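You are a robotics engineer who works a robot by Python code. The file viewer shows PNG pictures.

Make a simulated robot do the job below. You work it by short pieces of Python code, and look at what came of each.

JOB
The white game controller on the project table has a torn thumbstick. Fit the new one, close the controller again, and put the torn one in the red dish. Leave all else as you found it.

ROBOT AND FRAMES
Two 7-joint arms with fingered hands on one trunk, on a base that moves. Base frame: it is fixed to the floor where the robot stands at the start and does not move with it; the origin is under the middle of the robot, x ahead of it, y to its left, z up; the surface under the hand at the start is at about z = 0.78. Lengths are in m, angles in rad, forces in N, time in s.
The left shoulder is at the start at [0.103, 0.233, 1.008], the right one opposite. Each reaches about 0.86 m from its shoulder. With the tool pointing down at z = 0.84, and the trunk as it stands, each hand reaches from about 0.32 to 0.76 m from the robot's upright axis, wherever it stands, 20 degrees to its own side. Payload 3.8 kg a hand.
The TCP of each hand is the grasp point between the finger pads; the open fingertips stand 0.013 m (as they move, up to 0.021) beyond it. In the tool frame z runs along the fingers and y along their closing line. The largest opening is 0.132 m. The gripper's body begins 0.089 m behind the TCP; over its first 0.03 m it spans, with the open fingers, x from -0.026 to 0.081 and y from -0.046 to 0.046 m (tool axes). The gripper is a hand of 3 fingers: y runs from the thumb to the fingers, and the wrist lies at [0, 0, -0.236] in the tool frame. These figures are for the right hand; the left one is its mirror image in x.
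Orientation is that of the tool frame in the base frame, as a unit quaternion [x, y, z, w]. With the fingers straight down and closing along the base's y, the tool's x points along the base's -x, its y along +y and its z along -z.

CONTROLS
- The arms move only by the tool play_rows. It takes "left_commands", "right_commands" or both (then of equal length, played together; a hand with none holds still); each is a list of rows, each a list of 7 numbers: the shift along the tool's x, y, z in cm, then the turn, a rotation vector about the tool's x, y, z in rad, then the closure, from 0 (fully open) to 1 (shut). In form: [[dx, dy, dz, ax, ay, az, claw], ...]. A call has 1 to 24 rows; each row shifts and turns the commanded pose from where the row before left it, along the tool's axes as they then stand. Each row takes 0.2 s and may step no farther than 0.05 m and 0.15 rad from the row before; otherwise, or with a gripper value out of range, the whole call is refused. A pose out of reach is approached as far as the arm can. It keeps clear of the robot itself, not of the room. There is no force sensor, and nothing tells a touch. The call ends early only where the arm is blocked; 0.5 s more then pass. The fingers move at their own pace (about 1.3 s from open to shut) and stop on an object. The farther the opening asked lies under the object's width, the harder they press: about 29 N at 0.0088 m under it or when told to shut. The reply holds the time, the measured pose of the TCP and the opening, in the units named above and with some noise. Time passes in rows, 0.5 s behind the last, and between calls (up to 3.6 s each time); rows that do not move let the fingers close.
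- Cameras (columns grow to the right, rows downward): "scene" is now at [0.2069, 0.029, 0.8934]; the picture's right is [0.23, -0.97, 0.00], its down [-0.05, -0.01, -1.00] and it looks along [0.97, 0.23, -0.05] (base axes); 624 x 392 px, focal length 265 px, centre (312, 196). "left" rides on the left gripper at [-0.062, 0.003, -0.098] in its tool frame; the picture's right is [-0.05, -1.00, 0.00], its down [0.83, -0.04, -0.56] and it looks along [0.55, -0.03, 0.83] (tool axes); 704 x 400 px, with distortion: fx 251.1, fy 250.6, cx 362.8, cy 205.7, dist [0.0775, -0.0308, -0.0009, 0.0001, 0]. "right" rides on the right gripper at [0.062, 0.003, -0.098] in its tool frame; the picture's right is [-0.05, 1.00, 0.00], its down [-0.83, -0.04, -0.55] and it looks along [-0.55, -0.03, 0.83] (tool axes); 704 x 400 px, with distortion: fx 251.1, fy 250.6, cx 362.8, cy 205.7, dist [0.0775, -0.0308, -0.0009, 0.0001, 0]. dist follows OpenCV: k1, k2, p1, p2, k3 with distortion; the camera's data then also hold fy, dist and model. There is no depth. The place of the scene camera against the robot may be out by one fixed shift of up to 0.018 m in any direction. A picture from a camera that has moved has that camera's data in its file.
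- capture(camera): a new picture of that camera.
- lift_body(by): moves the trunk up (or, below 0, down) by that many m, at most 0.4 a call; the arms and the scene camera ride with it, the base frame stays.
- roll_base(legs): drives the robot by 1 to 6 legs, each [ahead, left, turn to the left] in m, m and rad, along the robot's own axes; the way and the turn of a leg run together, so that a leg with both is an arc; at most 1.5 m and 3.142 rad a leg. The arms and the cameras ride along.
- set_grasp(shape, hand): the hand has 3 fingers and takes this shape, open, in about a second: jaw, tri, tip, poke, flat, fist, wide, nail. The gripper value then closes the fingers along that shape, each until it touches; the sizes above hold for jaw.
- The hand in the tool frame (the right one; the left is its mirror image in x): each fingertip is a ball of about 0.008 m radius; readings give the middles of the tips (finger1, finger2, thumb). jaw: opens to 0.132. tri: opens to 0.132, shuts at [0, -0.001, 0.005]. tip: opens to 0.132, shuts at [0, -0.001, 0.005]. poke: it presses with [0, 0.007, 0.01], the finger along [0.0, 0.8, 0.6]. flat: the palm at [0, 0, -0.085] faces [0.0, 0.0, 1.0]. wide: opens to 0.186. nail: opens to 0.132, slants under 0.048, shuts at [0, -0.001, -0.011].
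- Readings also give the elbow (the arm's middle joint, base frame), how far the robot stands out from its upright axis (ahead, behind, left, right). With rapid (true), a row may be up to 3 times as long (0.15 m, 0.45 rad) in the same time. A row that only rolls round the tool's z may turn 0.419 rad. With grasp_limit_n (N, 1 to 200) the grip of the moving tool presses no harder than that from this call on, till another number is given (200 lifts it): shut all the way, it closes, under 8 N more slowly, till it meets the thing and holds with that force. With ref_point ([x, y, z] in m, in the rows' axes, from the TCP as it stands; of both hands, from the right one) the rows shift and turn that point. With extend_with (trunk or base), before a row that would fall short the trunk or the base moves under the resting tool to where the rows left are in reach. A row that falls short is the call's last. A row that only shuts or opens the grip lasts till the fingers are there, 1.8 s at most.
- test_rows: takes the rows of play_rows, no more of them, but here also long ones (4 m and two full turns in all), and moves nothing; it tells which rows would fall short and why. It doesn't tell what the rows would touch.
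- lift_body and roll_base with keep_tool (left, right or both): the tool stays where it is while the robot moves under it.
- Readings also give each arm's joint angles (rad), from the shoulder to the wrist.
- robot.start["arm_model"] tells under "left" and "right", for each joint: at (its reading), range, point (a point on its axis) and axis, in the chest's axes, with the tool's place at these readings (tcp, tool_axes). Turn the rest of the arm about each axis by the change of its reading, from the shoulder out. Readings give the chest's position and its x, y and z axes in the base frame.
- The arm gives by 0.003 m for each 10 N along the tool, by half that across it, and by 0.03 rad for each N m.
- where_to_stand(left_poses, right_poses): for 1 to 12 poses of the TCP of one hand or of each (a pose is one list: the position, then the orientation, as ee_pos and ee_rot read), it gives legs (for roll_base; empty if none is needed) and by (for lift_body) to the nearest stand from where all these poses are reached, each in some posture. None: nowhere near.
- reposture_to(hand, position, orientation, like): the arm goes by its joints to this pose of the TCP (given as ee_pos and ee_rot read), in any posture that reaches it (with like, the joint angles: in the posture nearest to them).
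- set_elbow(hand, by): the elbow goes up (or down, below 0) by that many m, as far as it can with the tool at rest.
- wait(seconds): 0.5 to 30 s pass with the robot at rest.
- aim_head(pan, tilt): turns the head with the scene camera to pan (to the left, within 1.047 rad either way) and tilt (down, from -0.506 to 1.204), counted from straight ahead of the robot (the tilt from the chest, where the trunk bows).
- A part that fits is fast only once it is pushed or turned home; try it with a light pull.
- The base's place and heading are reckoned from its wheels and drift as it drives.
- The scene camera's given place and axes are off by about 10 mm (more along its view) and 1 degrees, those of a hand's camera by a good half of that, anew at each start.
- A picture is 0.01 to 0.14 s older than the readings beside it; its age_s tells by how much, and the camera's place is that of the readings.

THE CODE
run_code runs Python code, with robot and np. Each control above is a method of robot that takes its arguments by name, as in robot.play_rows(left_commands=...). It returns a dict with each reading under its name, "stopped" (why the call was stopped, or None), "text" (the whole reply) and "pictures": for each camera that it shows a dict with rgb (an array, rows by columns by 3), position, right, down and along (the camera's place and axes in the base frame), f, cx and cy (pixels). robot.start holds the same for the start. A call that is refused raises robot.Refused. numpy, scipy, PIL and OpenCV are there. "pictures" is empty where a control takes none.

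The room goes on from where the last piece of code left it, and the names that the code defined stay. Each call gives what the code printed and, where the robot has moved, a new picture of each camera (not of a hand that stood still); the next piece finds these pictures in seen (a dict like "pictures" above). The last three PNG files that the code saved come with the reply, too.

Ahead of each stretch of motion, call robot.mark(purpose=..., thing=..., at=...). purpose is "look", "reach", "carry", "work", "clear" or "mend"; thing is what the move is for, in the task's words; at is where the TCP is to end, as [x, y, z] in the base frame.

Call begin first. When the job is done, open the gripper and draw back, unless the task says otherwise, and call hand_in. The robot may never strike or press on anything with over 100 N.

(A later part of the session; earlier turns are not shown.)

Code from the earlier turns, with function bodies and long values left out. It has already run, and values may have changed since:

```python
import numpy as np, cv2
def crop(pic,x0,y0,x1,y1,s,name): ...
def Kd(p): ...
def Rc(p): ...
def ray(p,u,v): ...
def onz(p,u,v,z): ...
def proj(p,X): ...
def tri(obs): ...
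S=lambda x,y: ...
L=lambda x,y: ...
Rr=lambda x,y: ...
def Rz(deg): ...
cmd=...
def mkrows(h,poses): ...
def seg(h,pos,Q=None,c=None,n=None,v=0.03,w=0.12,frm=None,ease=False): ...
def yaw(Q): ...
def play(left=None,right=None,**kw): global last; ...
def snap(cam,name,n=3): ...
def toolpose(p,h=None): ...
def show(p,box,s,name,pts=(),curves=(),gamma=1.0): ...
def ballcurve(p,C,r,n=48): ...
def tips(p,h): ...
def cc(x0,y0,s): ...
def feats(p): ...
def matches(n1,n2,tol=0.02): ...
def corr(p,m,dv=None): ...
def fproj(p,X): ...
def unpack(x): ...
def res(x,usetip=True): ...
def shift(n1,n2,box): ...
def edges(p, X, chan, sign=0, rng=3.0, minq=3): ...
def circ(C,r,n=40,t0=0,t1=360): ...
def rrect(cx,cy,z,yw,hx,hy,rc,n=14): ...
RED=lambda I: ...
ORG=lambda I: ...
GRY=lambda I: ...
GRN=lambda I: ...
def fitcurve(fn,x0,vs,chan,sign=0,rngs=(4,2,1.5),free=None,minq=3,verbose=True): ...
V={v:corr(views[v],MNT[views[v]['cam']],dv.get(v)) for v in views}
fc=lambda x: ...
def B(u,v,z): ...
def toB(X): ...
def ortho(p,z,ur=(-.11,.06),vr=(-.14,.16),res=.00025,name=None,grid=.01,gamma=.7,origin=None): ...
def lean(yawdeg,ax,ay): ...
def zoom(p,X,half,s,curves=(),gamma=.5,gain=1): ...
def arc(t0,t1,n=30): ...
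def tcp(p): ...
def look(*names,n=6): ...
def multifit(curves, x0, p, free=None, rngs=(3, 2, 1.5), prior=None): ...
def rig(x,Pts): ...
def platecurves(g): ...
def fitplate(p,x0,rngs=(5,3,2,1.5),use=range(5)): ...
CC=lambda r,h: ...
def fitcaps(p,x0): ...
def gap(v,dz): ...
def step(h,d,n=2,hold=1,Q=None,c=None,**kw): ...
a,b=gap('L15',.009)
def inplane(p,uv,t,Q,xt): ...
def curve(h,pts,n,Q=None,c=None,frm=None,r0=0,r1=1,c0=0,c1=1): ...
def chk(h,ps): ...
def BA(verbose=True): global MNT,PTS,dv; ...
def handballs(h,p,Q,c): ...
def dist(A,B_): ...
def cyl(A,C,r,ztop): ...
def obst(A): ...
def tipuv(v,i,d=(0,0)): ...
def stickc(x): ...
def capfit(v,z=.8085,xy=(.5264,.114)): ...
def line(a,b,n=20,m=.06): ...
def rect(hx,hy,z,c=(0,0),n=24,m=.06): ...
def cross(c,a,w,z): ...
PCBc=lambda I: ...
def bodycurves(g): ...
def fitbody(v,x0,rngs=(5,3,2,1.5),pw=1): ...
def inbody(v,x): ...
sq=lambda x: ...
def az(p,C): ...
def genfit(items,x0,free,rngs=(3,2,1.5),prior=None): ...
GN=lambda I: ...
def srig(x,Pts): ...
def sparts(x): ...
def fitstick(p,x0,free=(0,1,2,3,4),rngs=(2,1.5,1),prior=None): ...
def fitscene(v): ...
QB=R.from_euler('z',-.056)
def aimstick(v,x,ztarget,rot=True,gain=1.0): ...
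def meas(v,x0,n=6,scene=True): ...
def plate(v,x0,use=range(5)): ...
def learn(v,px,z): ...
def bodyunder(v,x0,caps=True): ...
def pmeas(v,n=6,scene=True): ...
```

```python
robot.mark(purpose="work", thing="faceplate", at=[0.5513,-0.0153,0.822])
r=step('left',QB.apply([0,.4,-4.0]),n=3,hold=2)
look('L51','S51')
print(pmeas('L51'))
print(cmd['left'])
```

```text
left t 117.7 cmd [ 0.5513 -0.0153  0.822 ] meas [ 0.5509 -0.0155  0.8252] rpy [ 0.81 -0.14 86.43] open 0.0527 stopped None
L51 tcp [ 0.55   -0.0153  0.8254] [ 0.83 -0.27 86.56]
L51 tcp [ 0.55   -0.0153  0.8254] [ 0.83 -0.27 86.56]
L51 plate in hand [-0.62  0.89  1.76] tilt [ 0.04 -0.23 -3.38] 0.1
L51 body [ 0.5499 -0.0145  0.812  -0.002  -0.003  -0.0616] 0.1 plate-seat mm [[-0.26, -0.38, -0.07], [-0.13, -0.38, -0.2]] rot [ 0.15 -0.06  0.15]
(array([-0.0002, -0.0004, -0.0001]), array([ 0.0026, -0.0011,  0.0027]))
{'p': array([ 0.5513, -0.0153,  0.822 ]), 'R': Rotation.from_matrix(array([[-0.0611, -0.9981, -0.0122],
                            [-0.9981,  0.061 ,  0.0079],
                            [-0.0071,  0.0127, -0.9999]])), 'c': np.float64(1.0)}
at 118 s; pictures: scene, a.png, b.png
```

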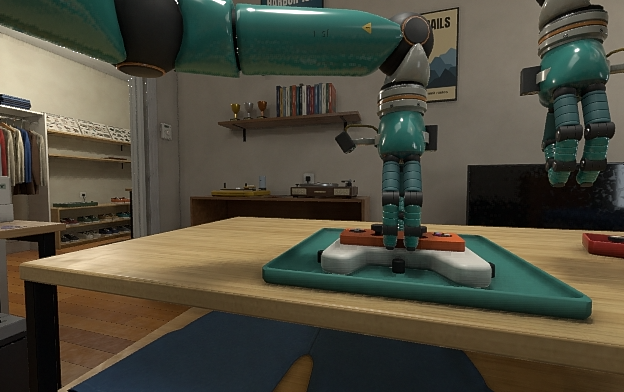

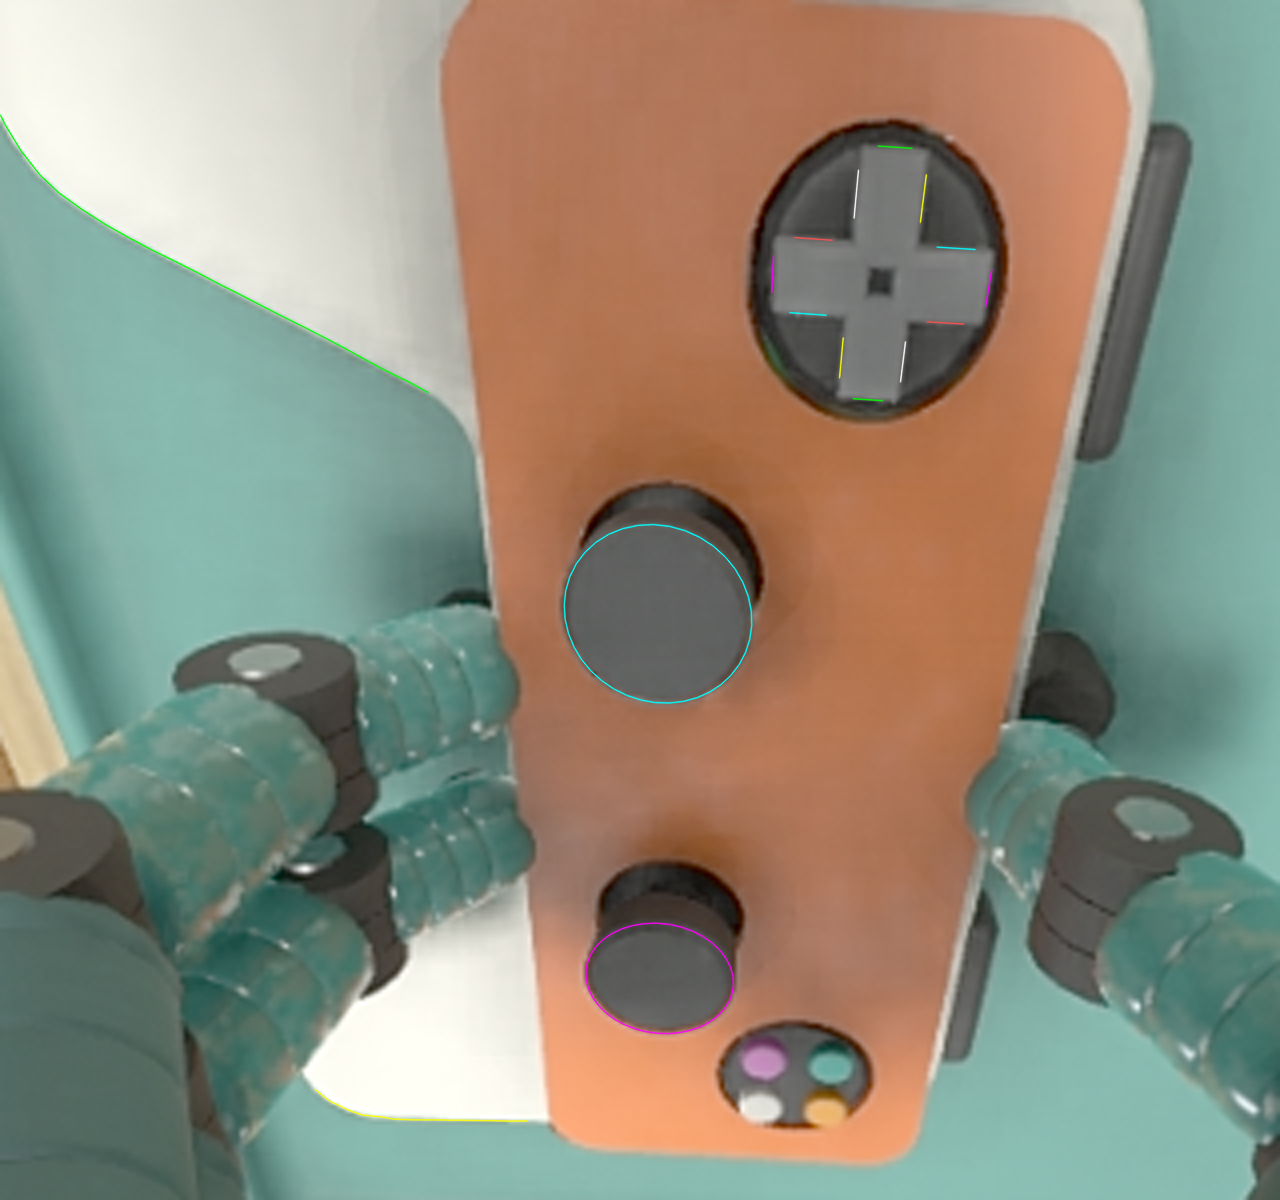

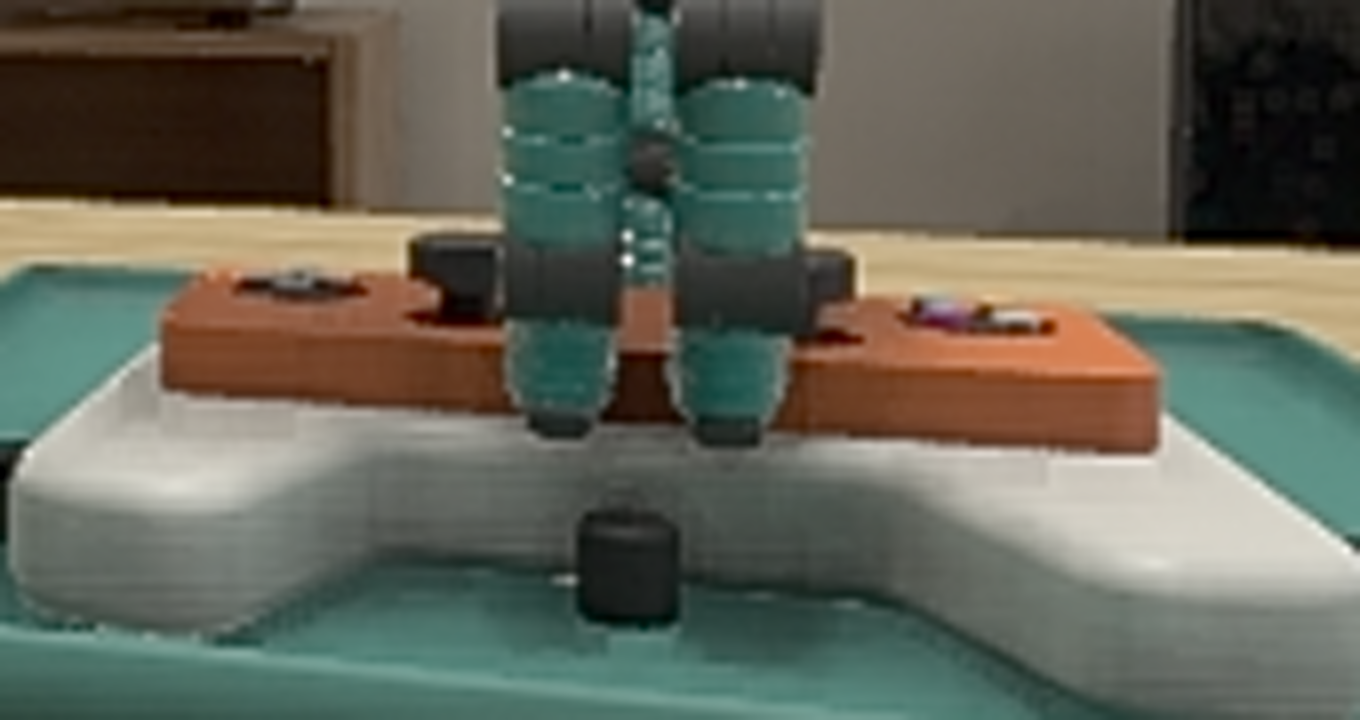

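```python
robot.mark(purpose="work", thing="faceplate (light pull to try it)", at=[0.5513,-0.0153,0.829])
r=step('left',[0,0,7.0],n=3,hold=1)
look('L52','S52')
print(pmeas('L52'))
print(cmd['left'])
```

```text
left t 118.7 cmd [ 0.5513 -0.0153  0.829 ] meas [ 0.5516 -0.0157  0.8274] rpy [ 0.82 -0.3  86.43] open 0.0526 stopped None
L52 tcp [ 0.5514 -0.0149  0.8281] [ 0.75 -0.26 86.56]
L52 tcp [ 0.5514 -0.0149  0.8281] [ 0.75 -0.26 86.56]
L52 plate in hand [-0.57  0.91  2.85] tilt [-0.43 -0.34 -3.41] 0.11
L52 body [ 0.5509 -0.0142  0.8139 -0.002  -0.003  -0.0651] 0.18 plate-seat mm [[0.07, -0.23, -0.6], [0.34, -0.23, -0.35]] rot [-0.31 -0.17  0.32]
(array([ 0.0002, -0.0002, -0.0005]), array([-0.0054, -0.003 ,  0.0056]))
{'p': array([ 0.5513, -0.0153,  0.829 ]), 'R': Rotation.from_matrix(array([[-0.0611, -0.9981, -0.0122],
                            [-0.9981,  0.061 ,  0.0079],
                            [-0.0071,  0.0127, -0.9999]])), 'c': np.float64(1.0)}
at 119 s; pictures: scene, a.png, b.png
```

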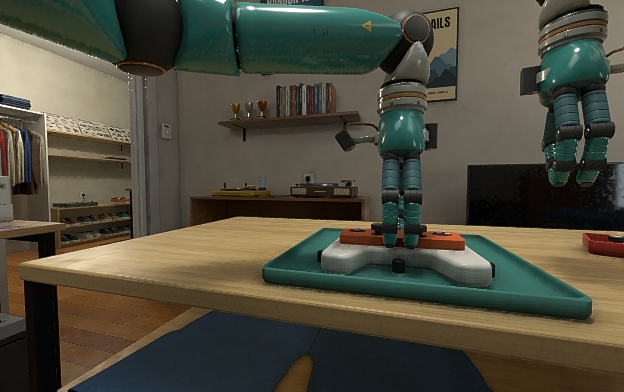

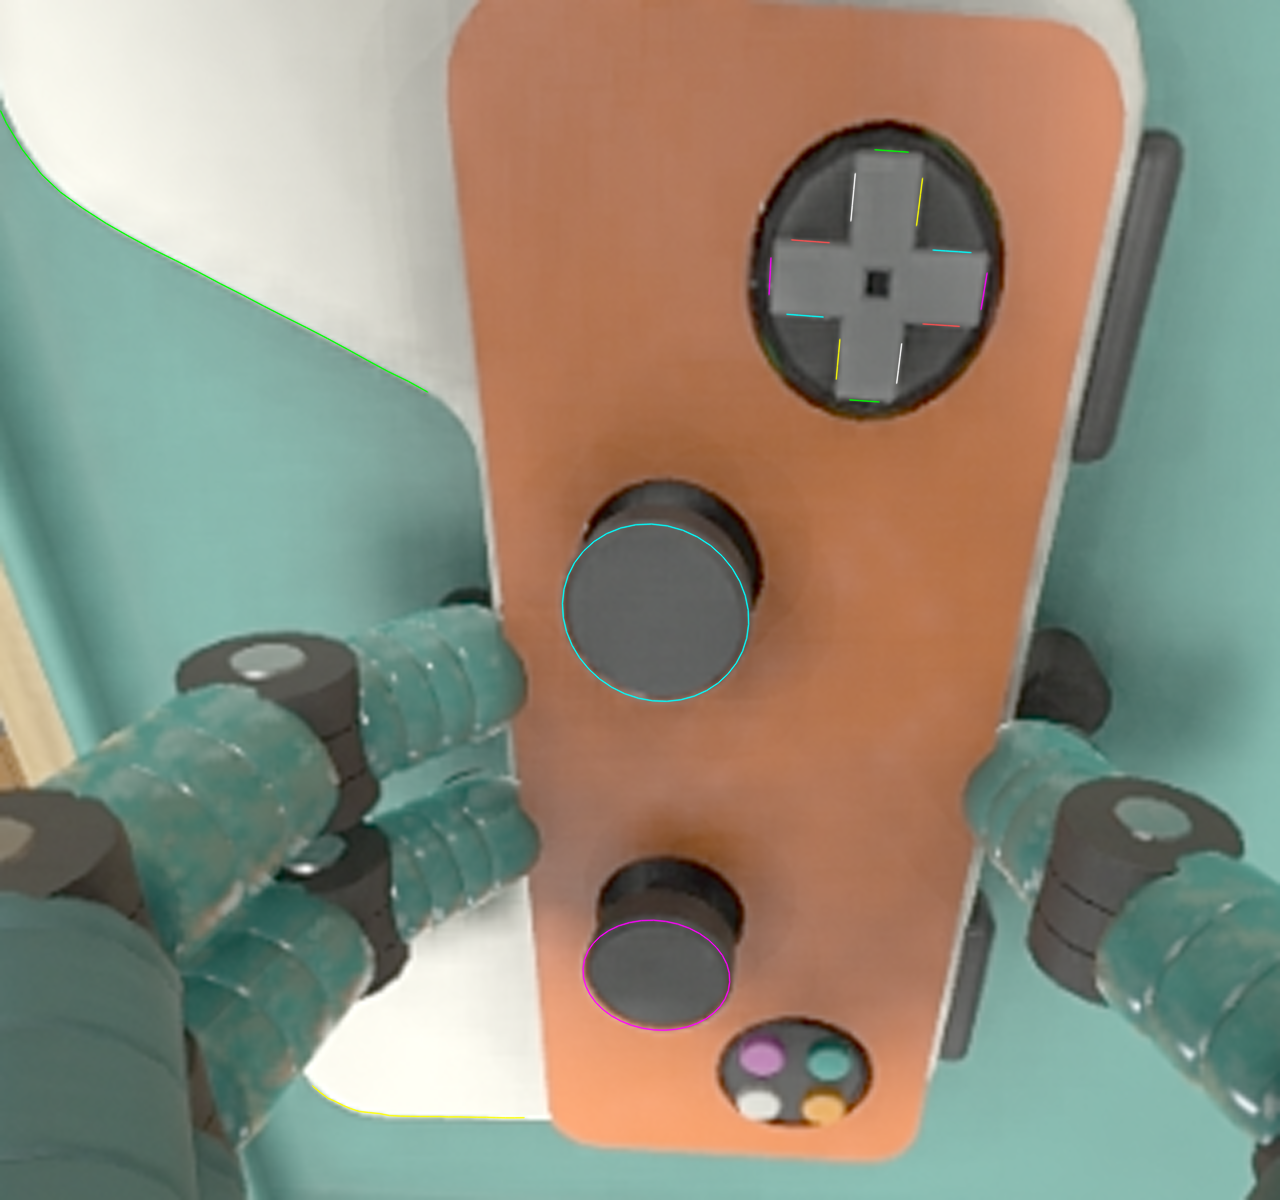

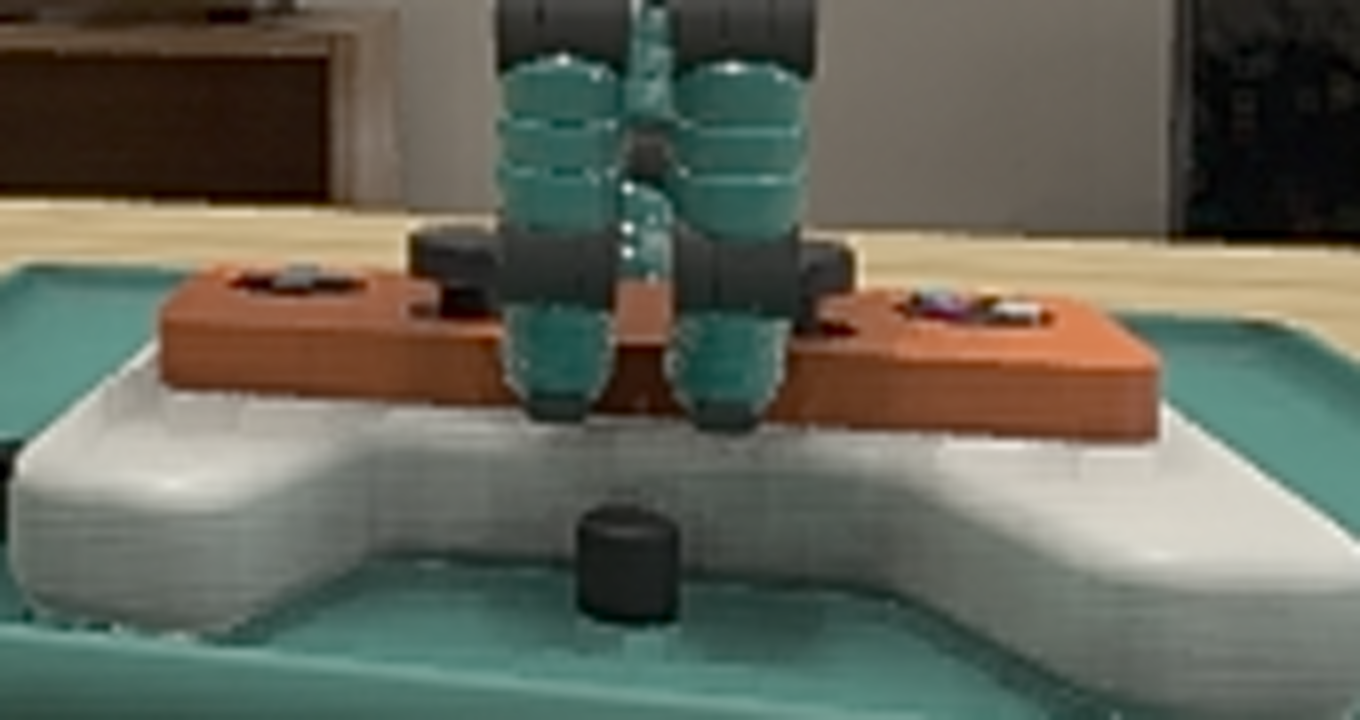

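```python
import inspect
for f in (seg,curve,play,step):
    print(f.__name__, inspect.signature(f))
a=seg('left',cmd['left']['p']+np.array([0,0,-0.004]),n=2)
print(type(a),len(a),a[-1])
b=seg('left',c=0.45,n=1,frm=a[-1])
print(b)
print(cmd['left']['p'],cmd['right'])
```

```text
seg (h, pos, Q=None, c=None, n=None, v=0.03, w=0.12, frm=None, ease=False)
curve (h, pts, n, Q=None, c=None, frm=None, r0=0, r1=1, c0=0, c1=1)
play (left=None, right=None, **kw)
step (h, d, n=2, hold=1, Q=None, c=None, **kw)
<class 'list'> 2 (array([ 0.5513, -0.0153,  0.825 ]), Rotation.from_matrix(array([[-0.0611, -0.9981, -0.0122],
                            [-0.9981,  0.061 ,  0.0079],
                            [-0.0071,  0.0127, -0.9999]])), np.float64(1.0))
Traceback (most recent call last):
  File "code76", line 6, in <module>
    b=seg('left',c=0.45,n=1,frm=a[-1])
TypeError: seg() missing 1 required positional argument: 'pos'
at 119 s; pictures: none, as the robot has not moved
```

```python
robot.mark(purpose="clear", thing="faceplate", at=[0.551,-0.0153,0.875])
p=cmd['left']['p']+np.array([0,0,-0.0042])
a=seg('left',p,n=2)
a+=seg('left',p,n=1,frm=a[-1])
a+=seg('left',p,c=0.45,n=1,frm=a[-1])
a+=seg('left',p,n=1,frm=a[-1])
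r=play(left=a)
look('L53','S53')
show(V['S53'],(300,200,510,300),6,'b.png')
```

```text
left t 120.6 cmd [ 0.5513 -0.0153  0.8248] meas [ 0.5502 -0.0151  0.8245] rpy [ 0.82 -0.3  86.43] open 0.0727 stopped None
L53 tcp [ 0.5509 -0.0149  0.8255] [ 0.87 -0.26 86.51]
at 121 s; pictures: scene, left, b.png
```

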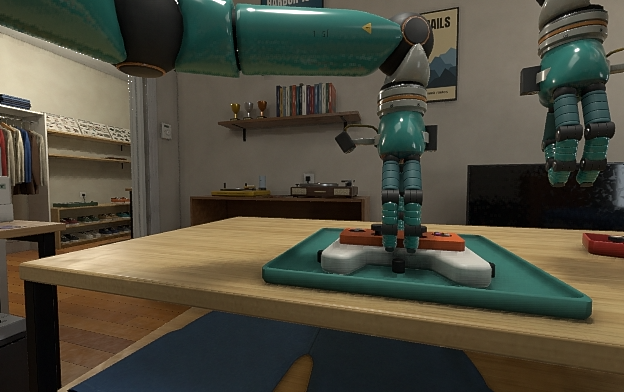

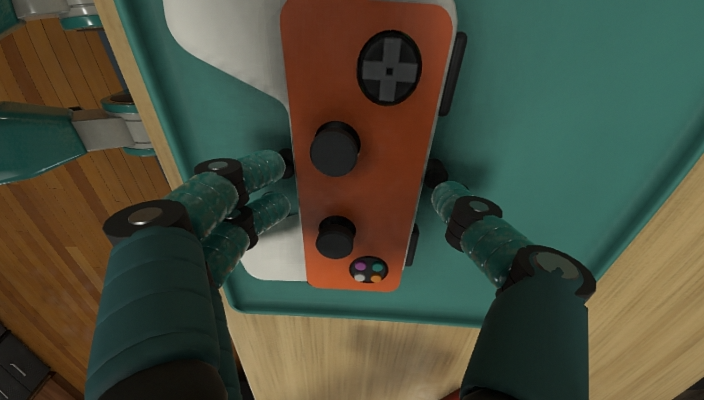

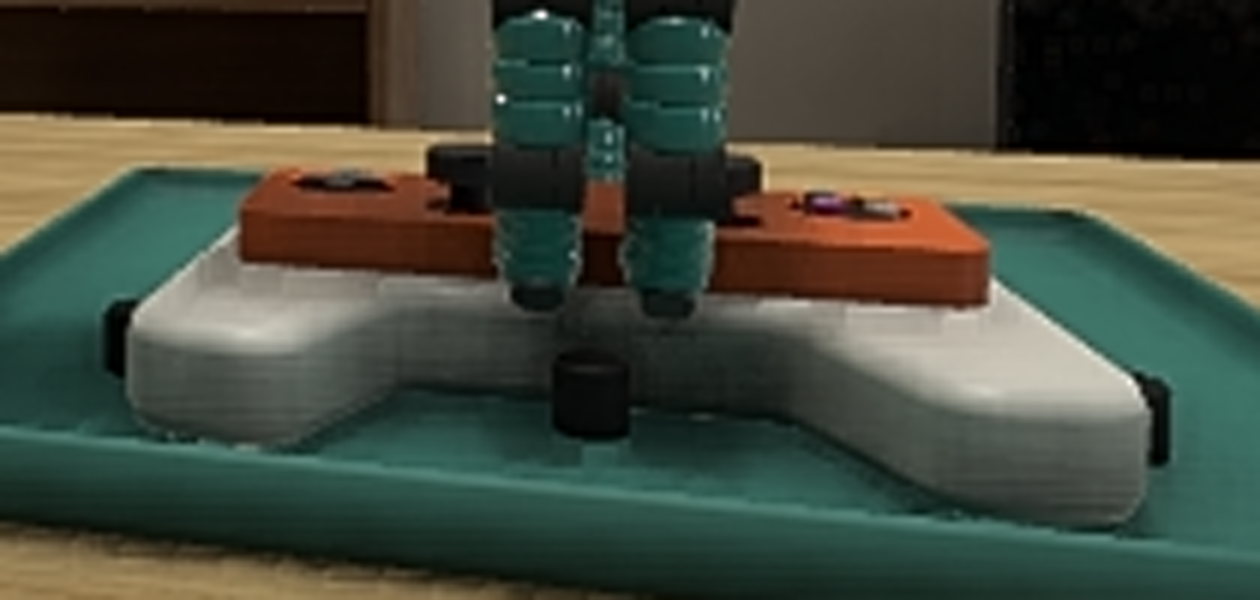

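```python
robot.mark(purpose="clear", thing="game controller", at=[0.53,0.13,0.93])
p=cmd['left']['p'].copy()
a=seg('left',p+[0,0,0.012],n=1)
a+=seg('left',p+[0,0,0.035],n=1,frm=a[-1])
a+=curve('left',[p+[0,0,0.09],np.array([0.545,0.04,0.93]),np.array([0.53,0.13,0.93])],8,c=0.0,frm=a[-1])
b=seg('right',np.array([0.55,-0.22,0.93]),c=0.0,n=len(a),ease=True)
for x in a: print(np.round(x[0],3),round(float(x[2]),2))
ok=all(np.linalg.norm(x[0][:2]-p[:2])<0.004 or x[0][2]>0.875 for x in a)
print(ok)
if ok:
    r=play(left=a,right=b,grasp_limit_n=200)
    look('L54','S54','R54')
    show(V['S54'],(300,200,510,300),6,'b.png')
```

```text
[ 0.551 -0.015  0.837] 0.45
[ 0.551 -0.015  0.86 ] 0.45
[ 0.551 -0.015  0.881] 0.39
[ 0.551 -0.015  0.905] 0.34
[ 0.551 -0.011  0.92 ] 0.28
[0.547 0.021 0.928] 0.22
[0.543 0.055 0.93 ] 0.17
[0.538 0.085 0.93 ] 0.11
[0.534 0.111 0.93 ] 0.06
[0.53 0.13 0.93] 0.0
True
left t 123.1 cmd [0.53 0.13 0.93] meas [0.5279 0.1293 0.9292] rpy [ 0.82 -0.3  86.35] open 0.1309 stopped None
right t 123.1 cmd [ 0.55 -0.22  0.93] meas [ 0.5504 -0.2198  0.9298] rpy [ 0.11 -0.23 74.89] open 0.1283 stopped None
L54 tcp [0.5291 0.1314 0.9295] [ 0.91 -0.28 86.53]
R54 tcp [ 0.5493 -0.2197  0.9285] [ 0.11  0.04 74.99]
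at 123 s; pictures: scene, right, left, b.png
```

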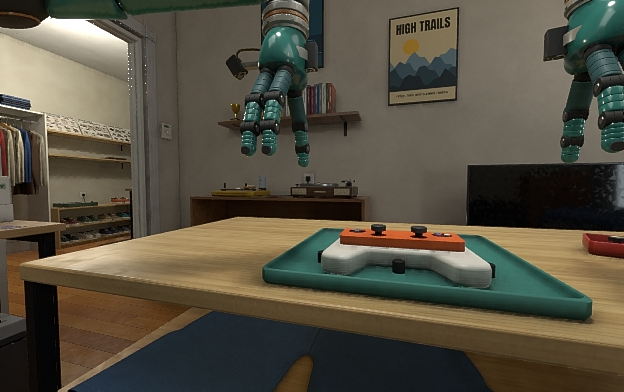

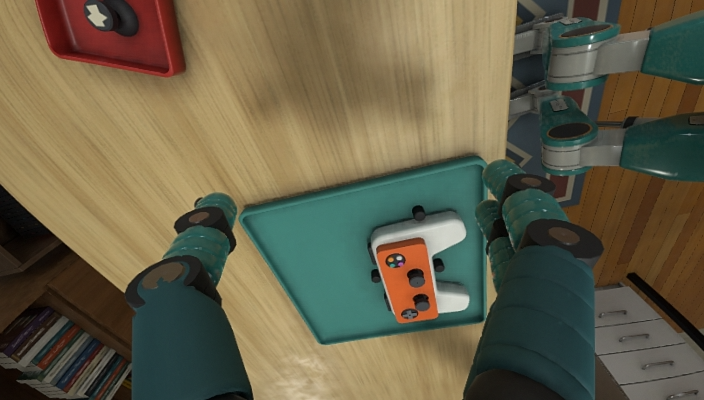

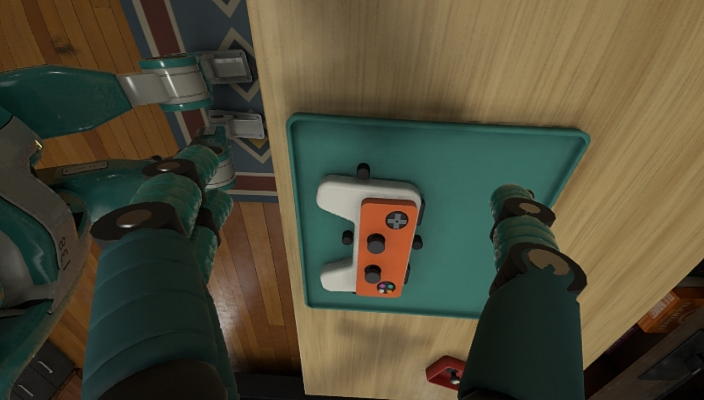

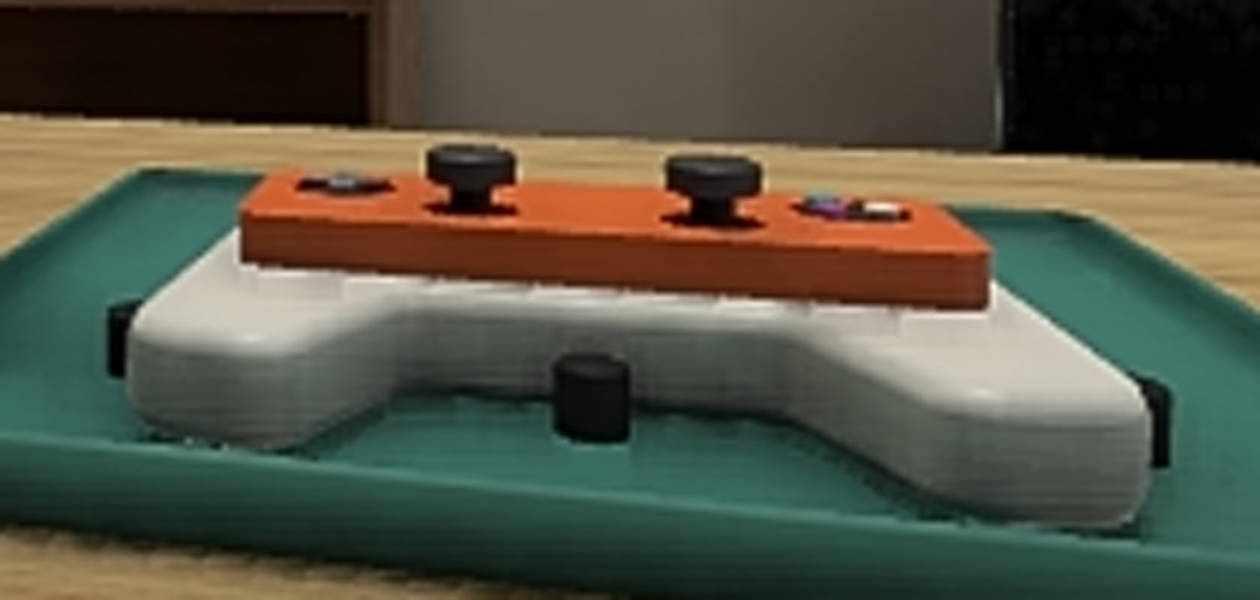

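```python
print([k for k in V if k.startswith('S')][:12])
from PIL import Image
k0=[k for k in V if k.startswith('S')]
for k in k0[:8]: print(k,np.round(V[k]['position'],3),np.round(V[k]['along'],3))
print('S54',np.round(V['S54']['position'],3),np.round(V['S54']['along'],3))
kk='S3' if 'S3' in V else k0[1]
show(V[kk],(300,200,510,300),6,'a.png')
show(V['R54'],(20,0,200,90),6,'b.png')
show(V['L54'],(300,150,440,310),6,'c.png')
```

```text
['S0', 'S1', 'S2', 'S3', 'S4', 'S5', 'S6', 'S7', 'S8', 'S9', 'S10', 'S11']
S0 [0.192 0.019 0.881] [ 0.974  0.22  -0.046]
S1 [0.192 0.019 0.88 ] [ 0.974  0.22  -0.046]
S2 [0.192 0.019 0.88 ] [ 0.974  0.22  -0.046]
S3 [0.193 0.019 0.887] [ 0.974  0.22  -0.046]
S4 [0.193 0.019 0.887] [ 0.974  0.22  -0.046]
S5 [0.193 0.019 0.887] [ 0.974  0.22  -0.046]
S6 [0.193 0.019 0.887] [ 0.974  0.22  -0.046]
S7 [0.192 0.019 0.885] [ 0.974  0.22  -0.046]
S54 [0.193 0.019 0.887] [ 0.974  0.22  -0.046]
at 123 s; pictures: a.png, b.png, c.png
```

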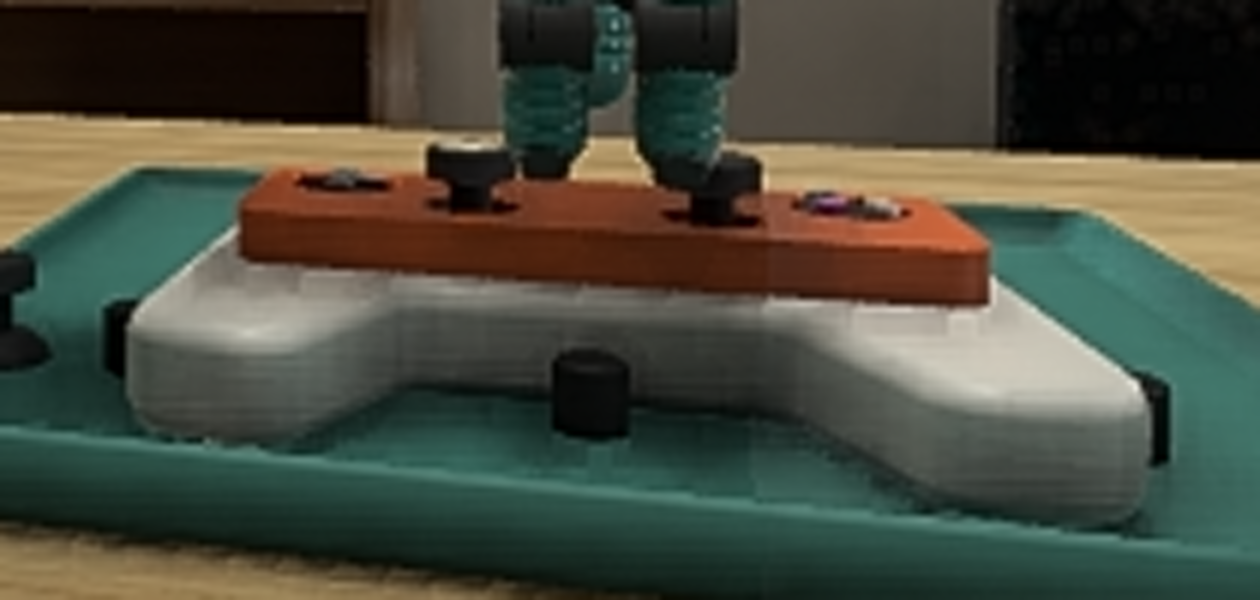

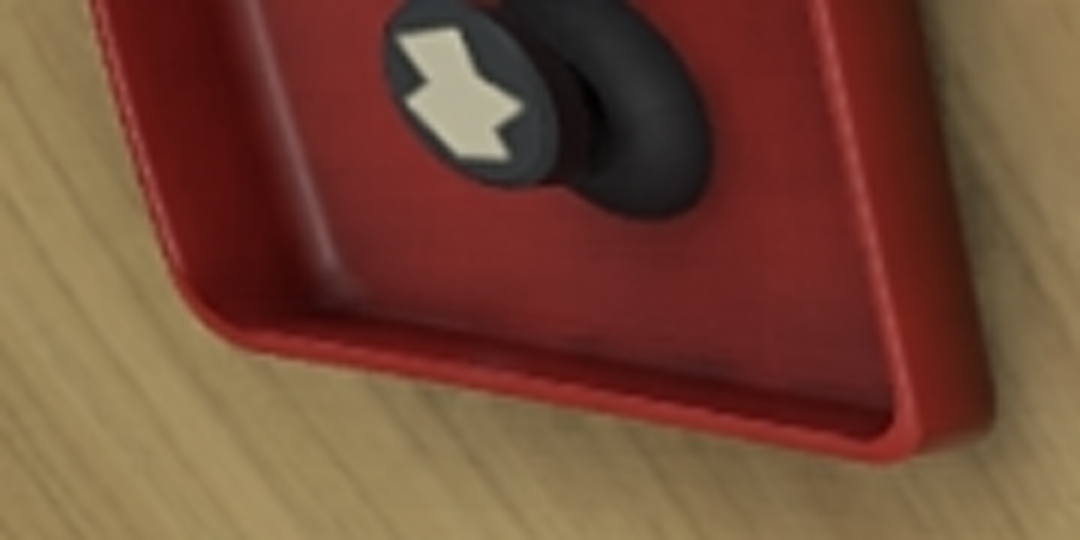

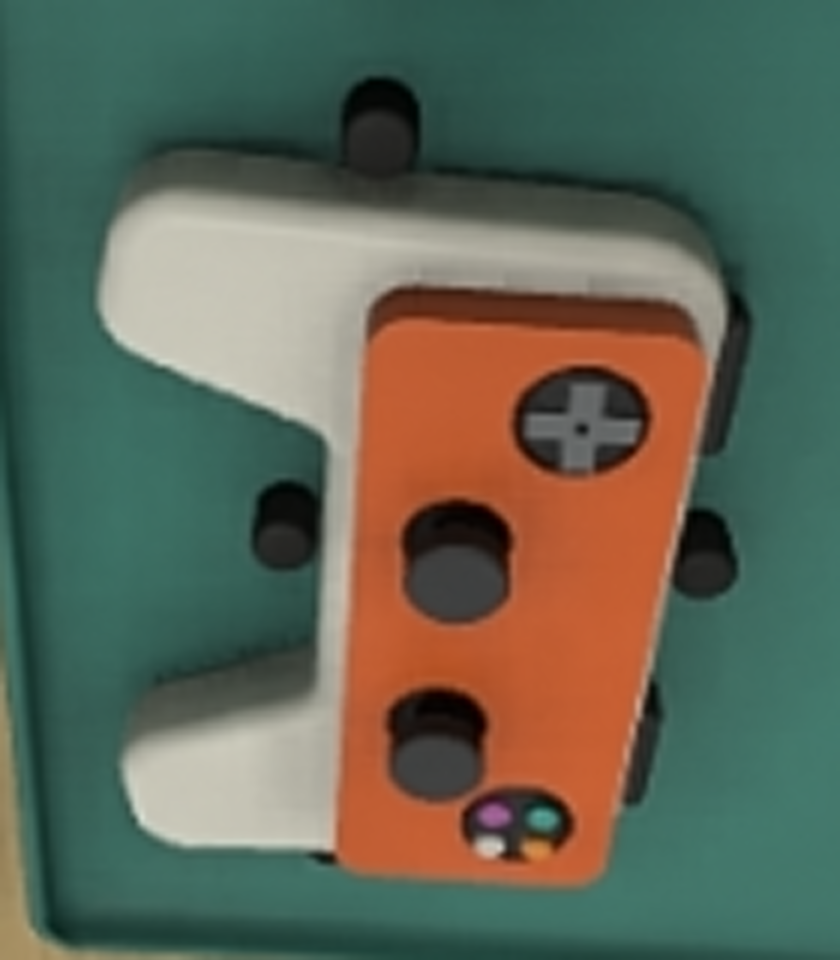

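Request:
hand_in()

```text
Handed in.
```

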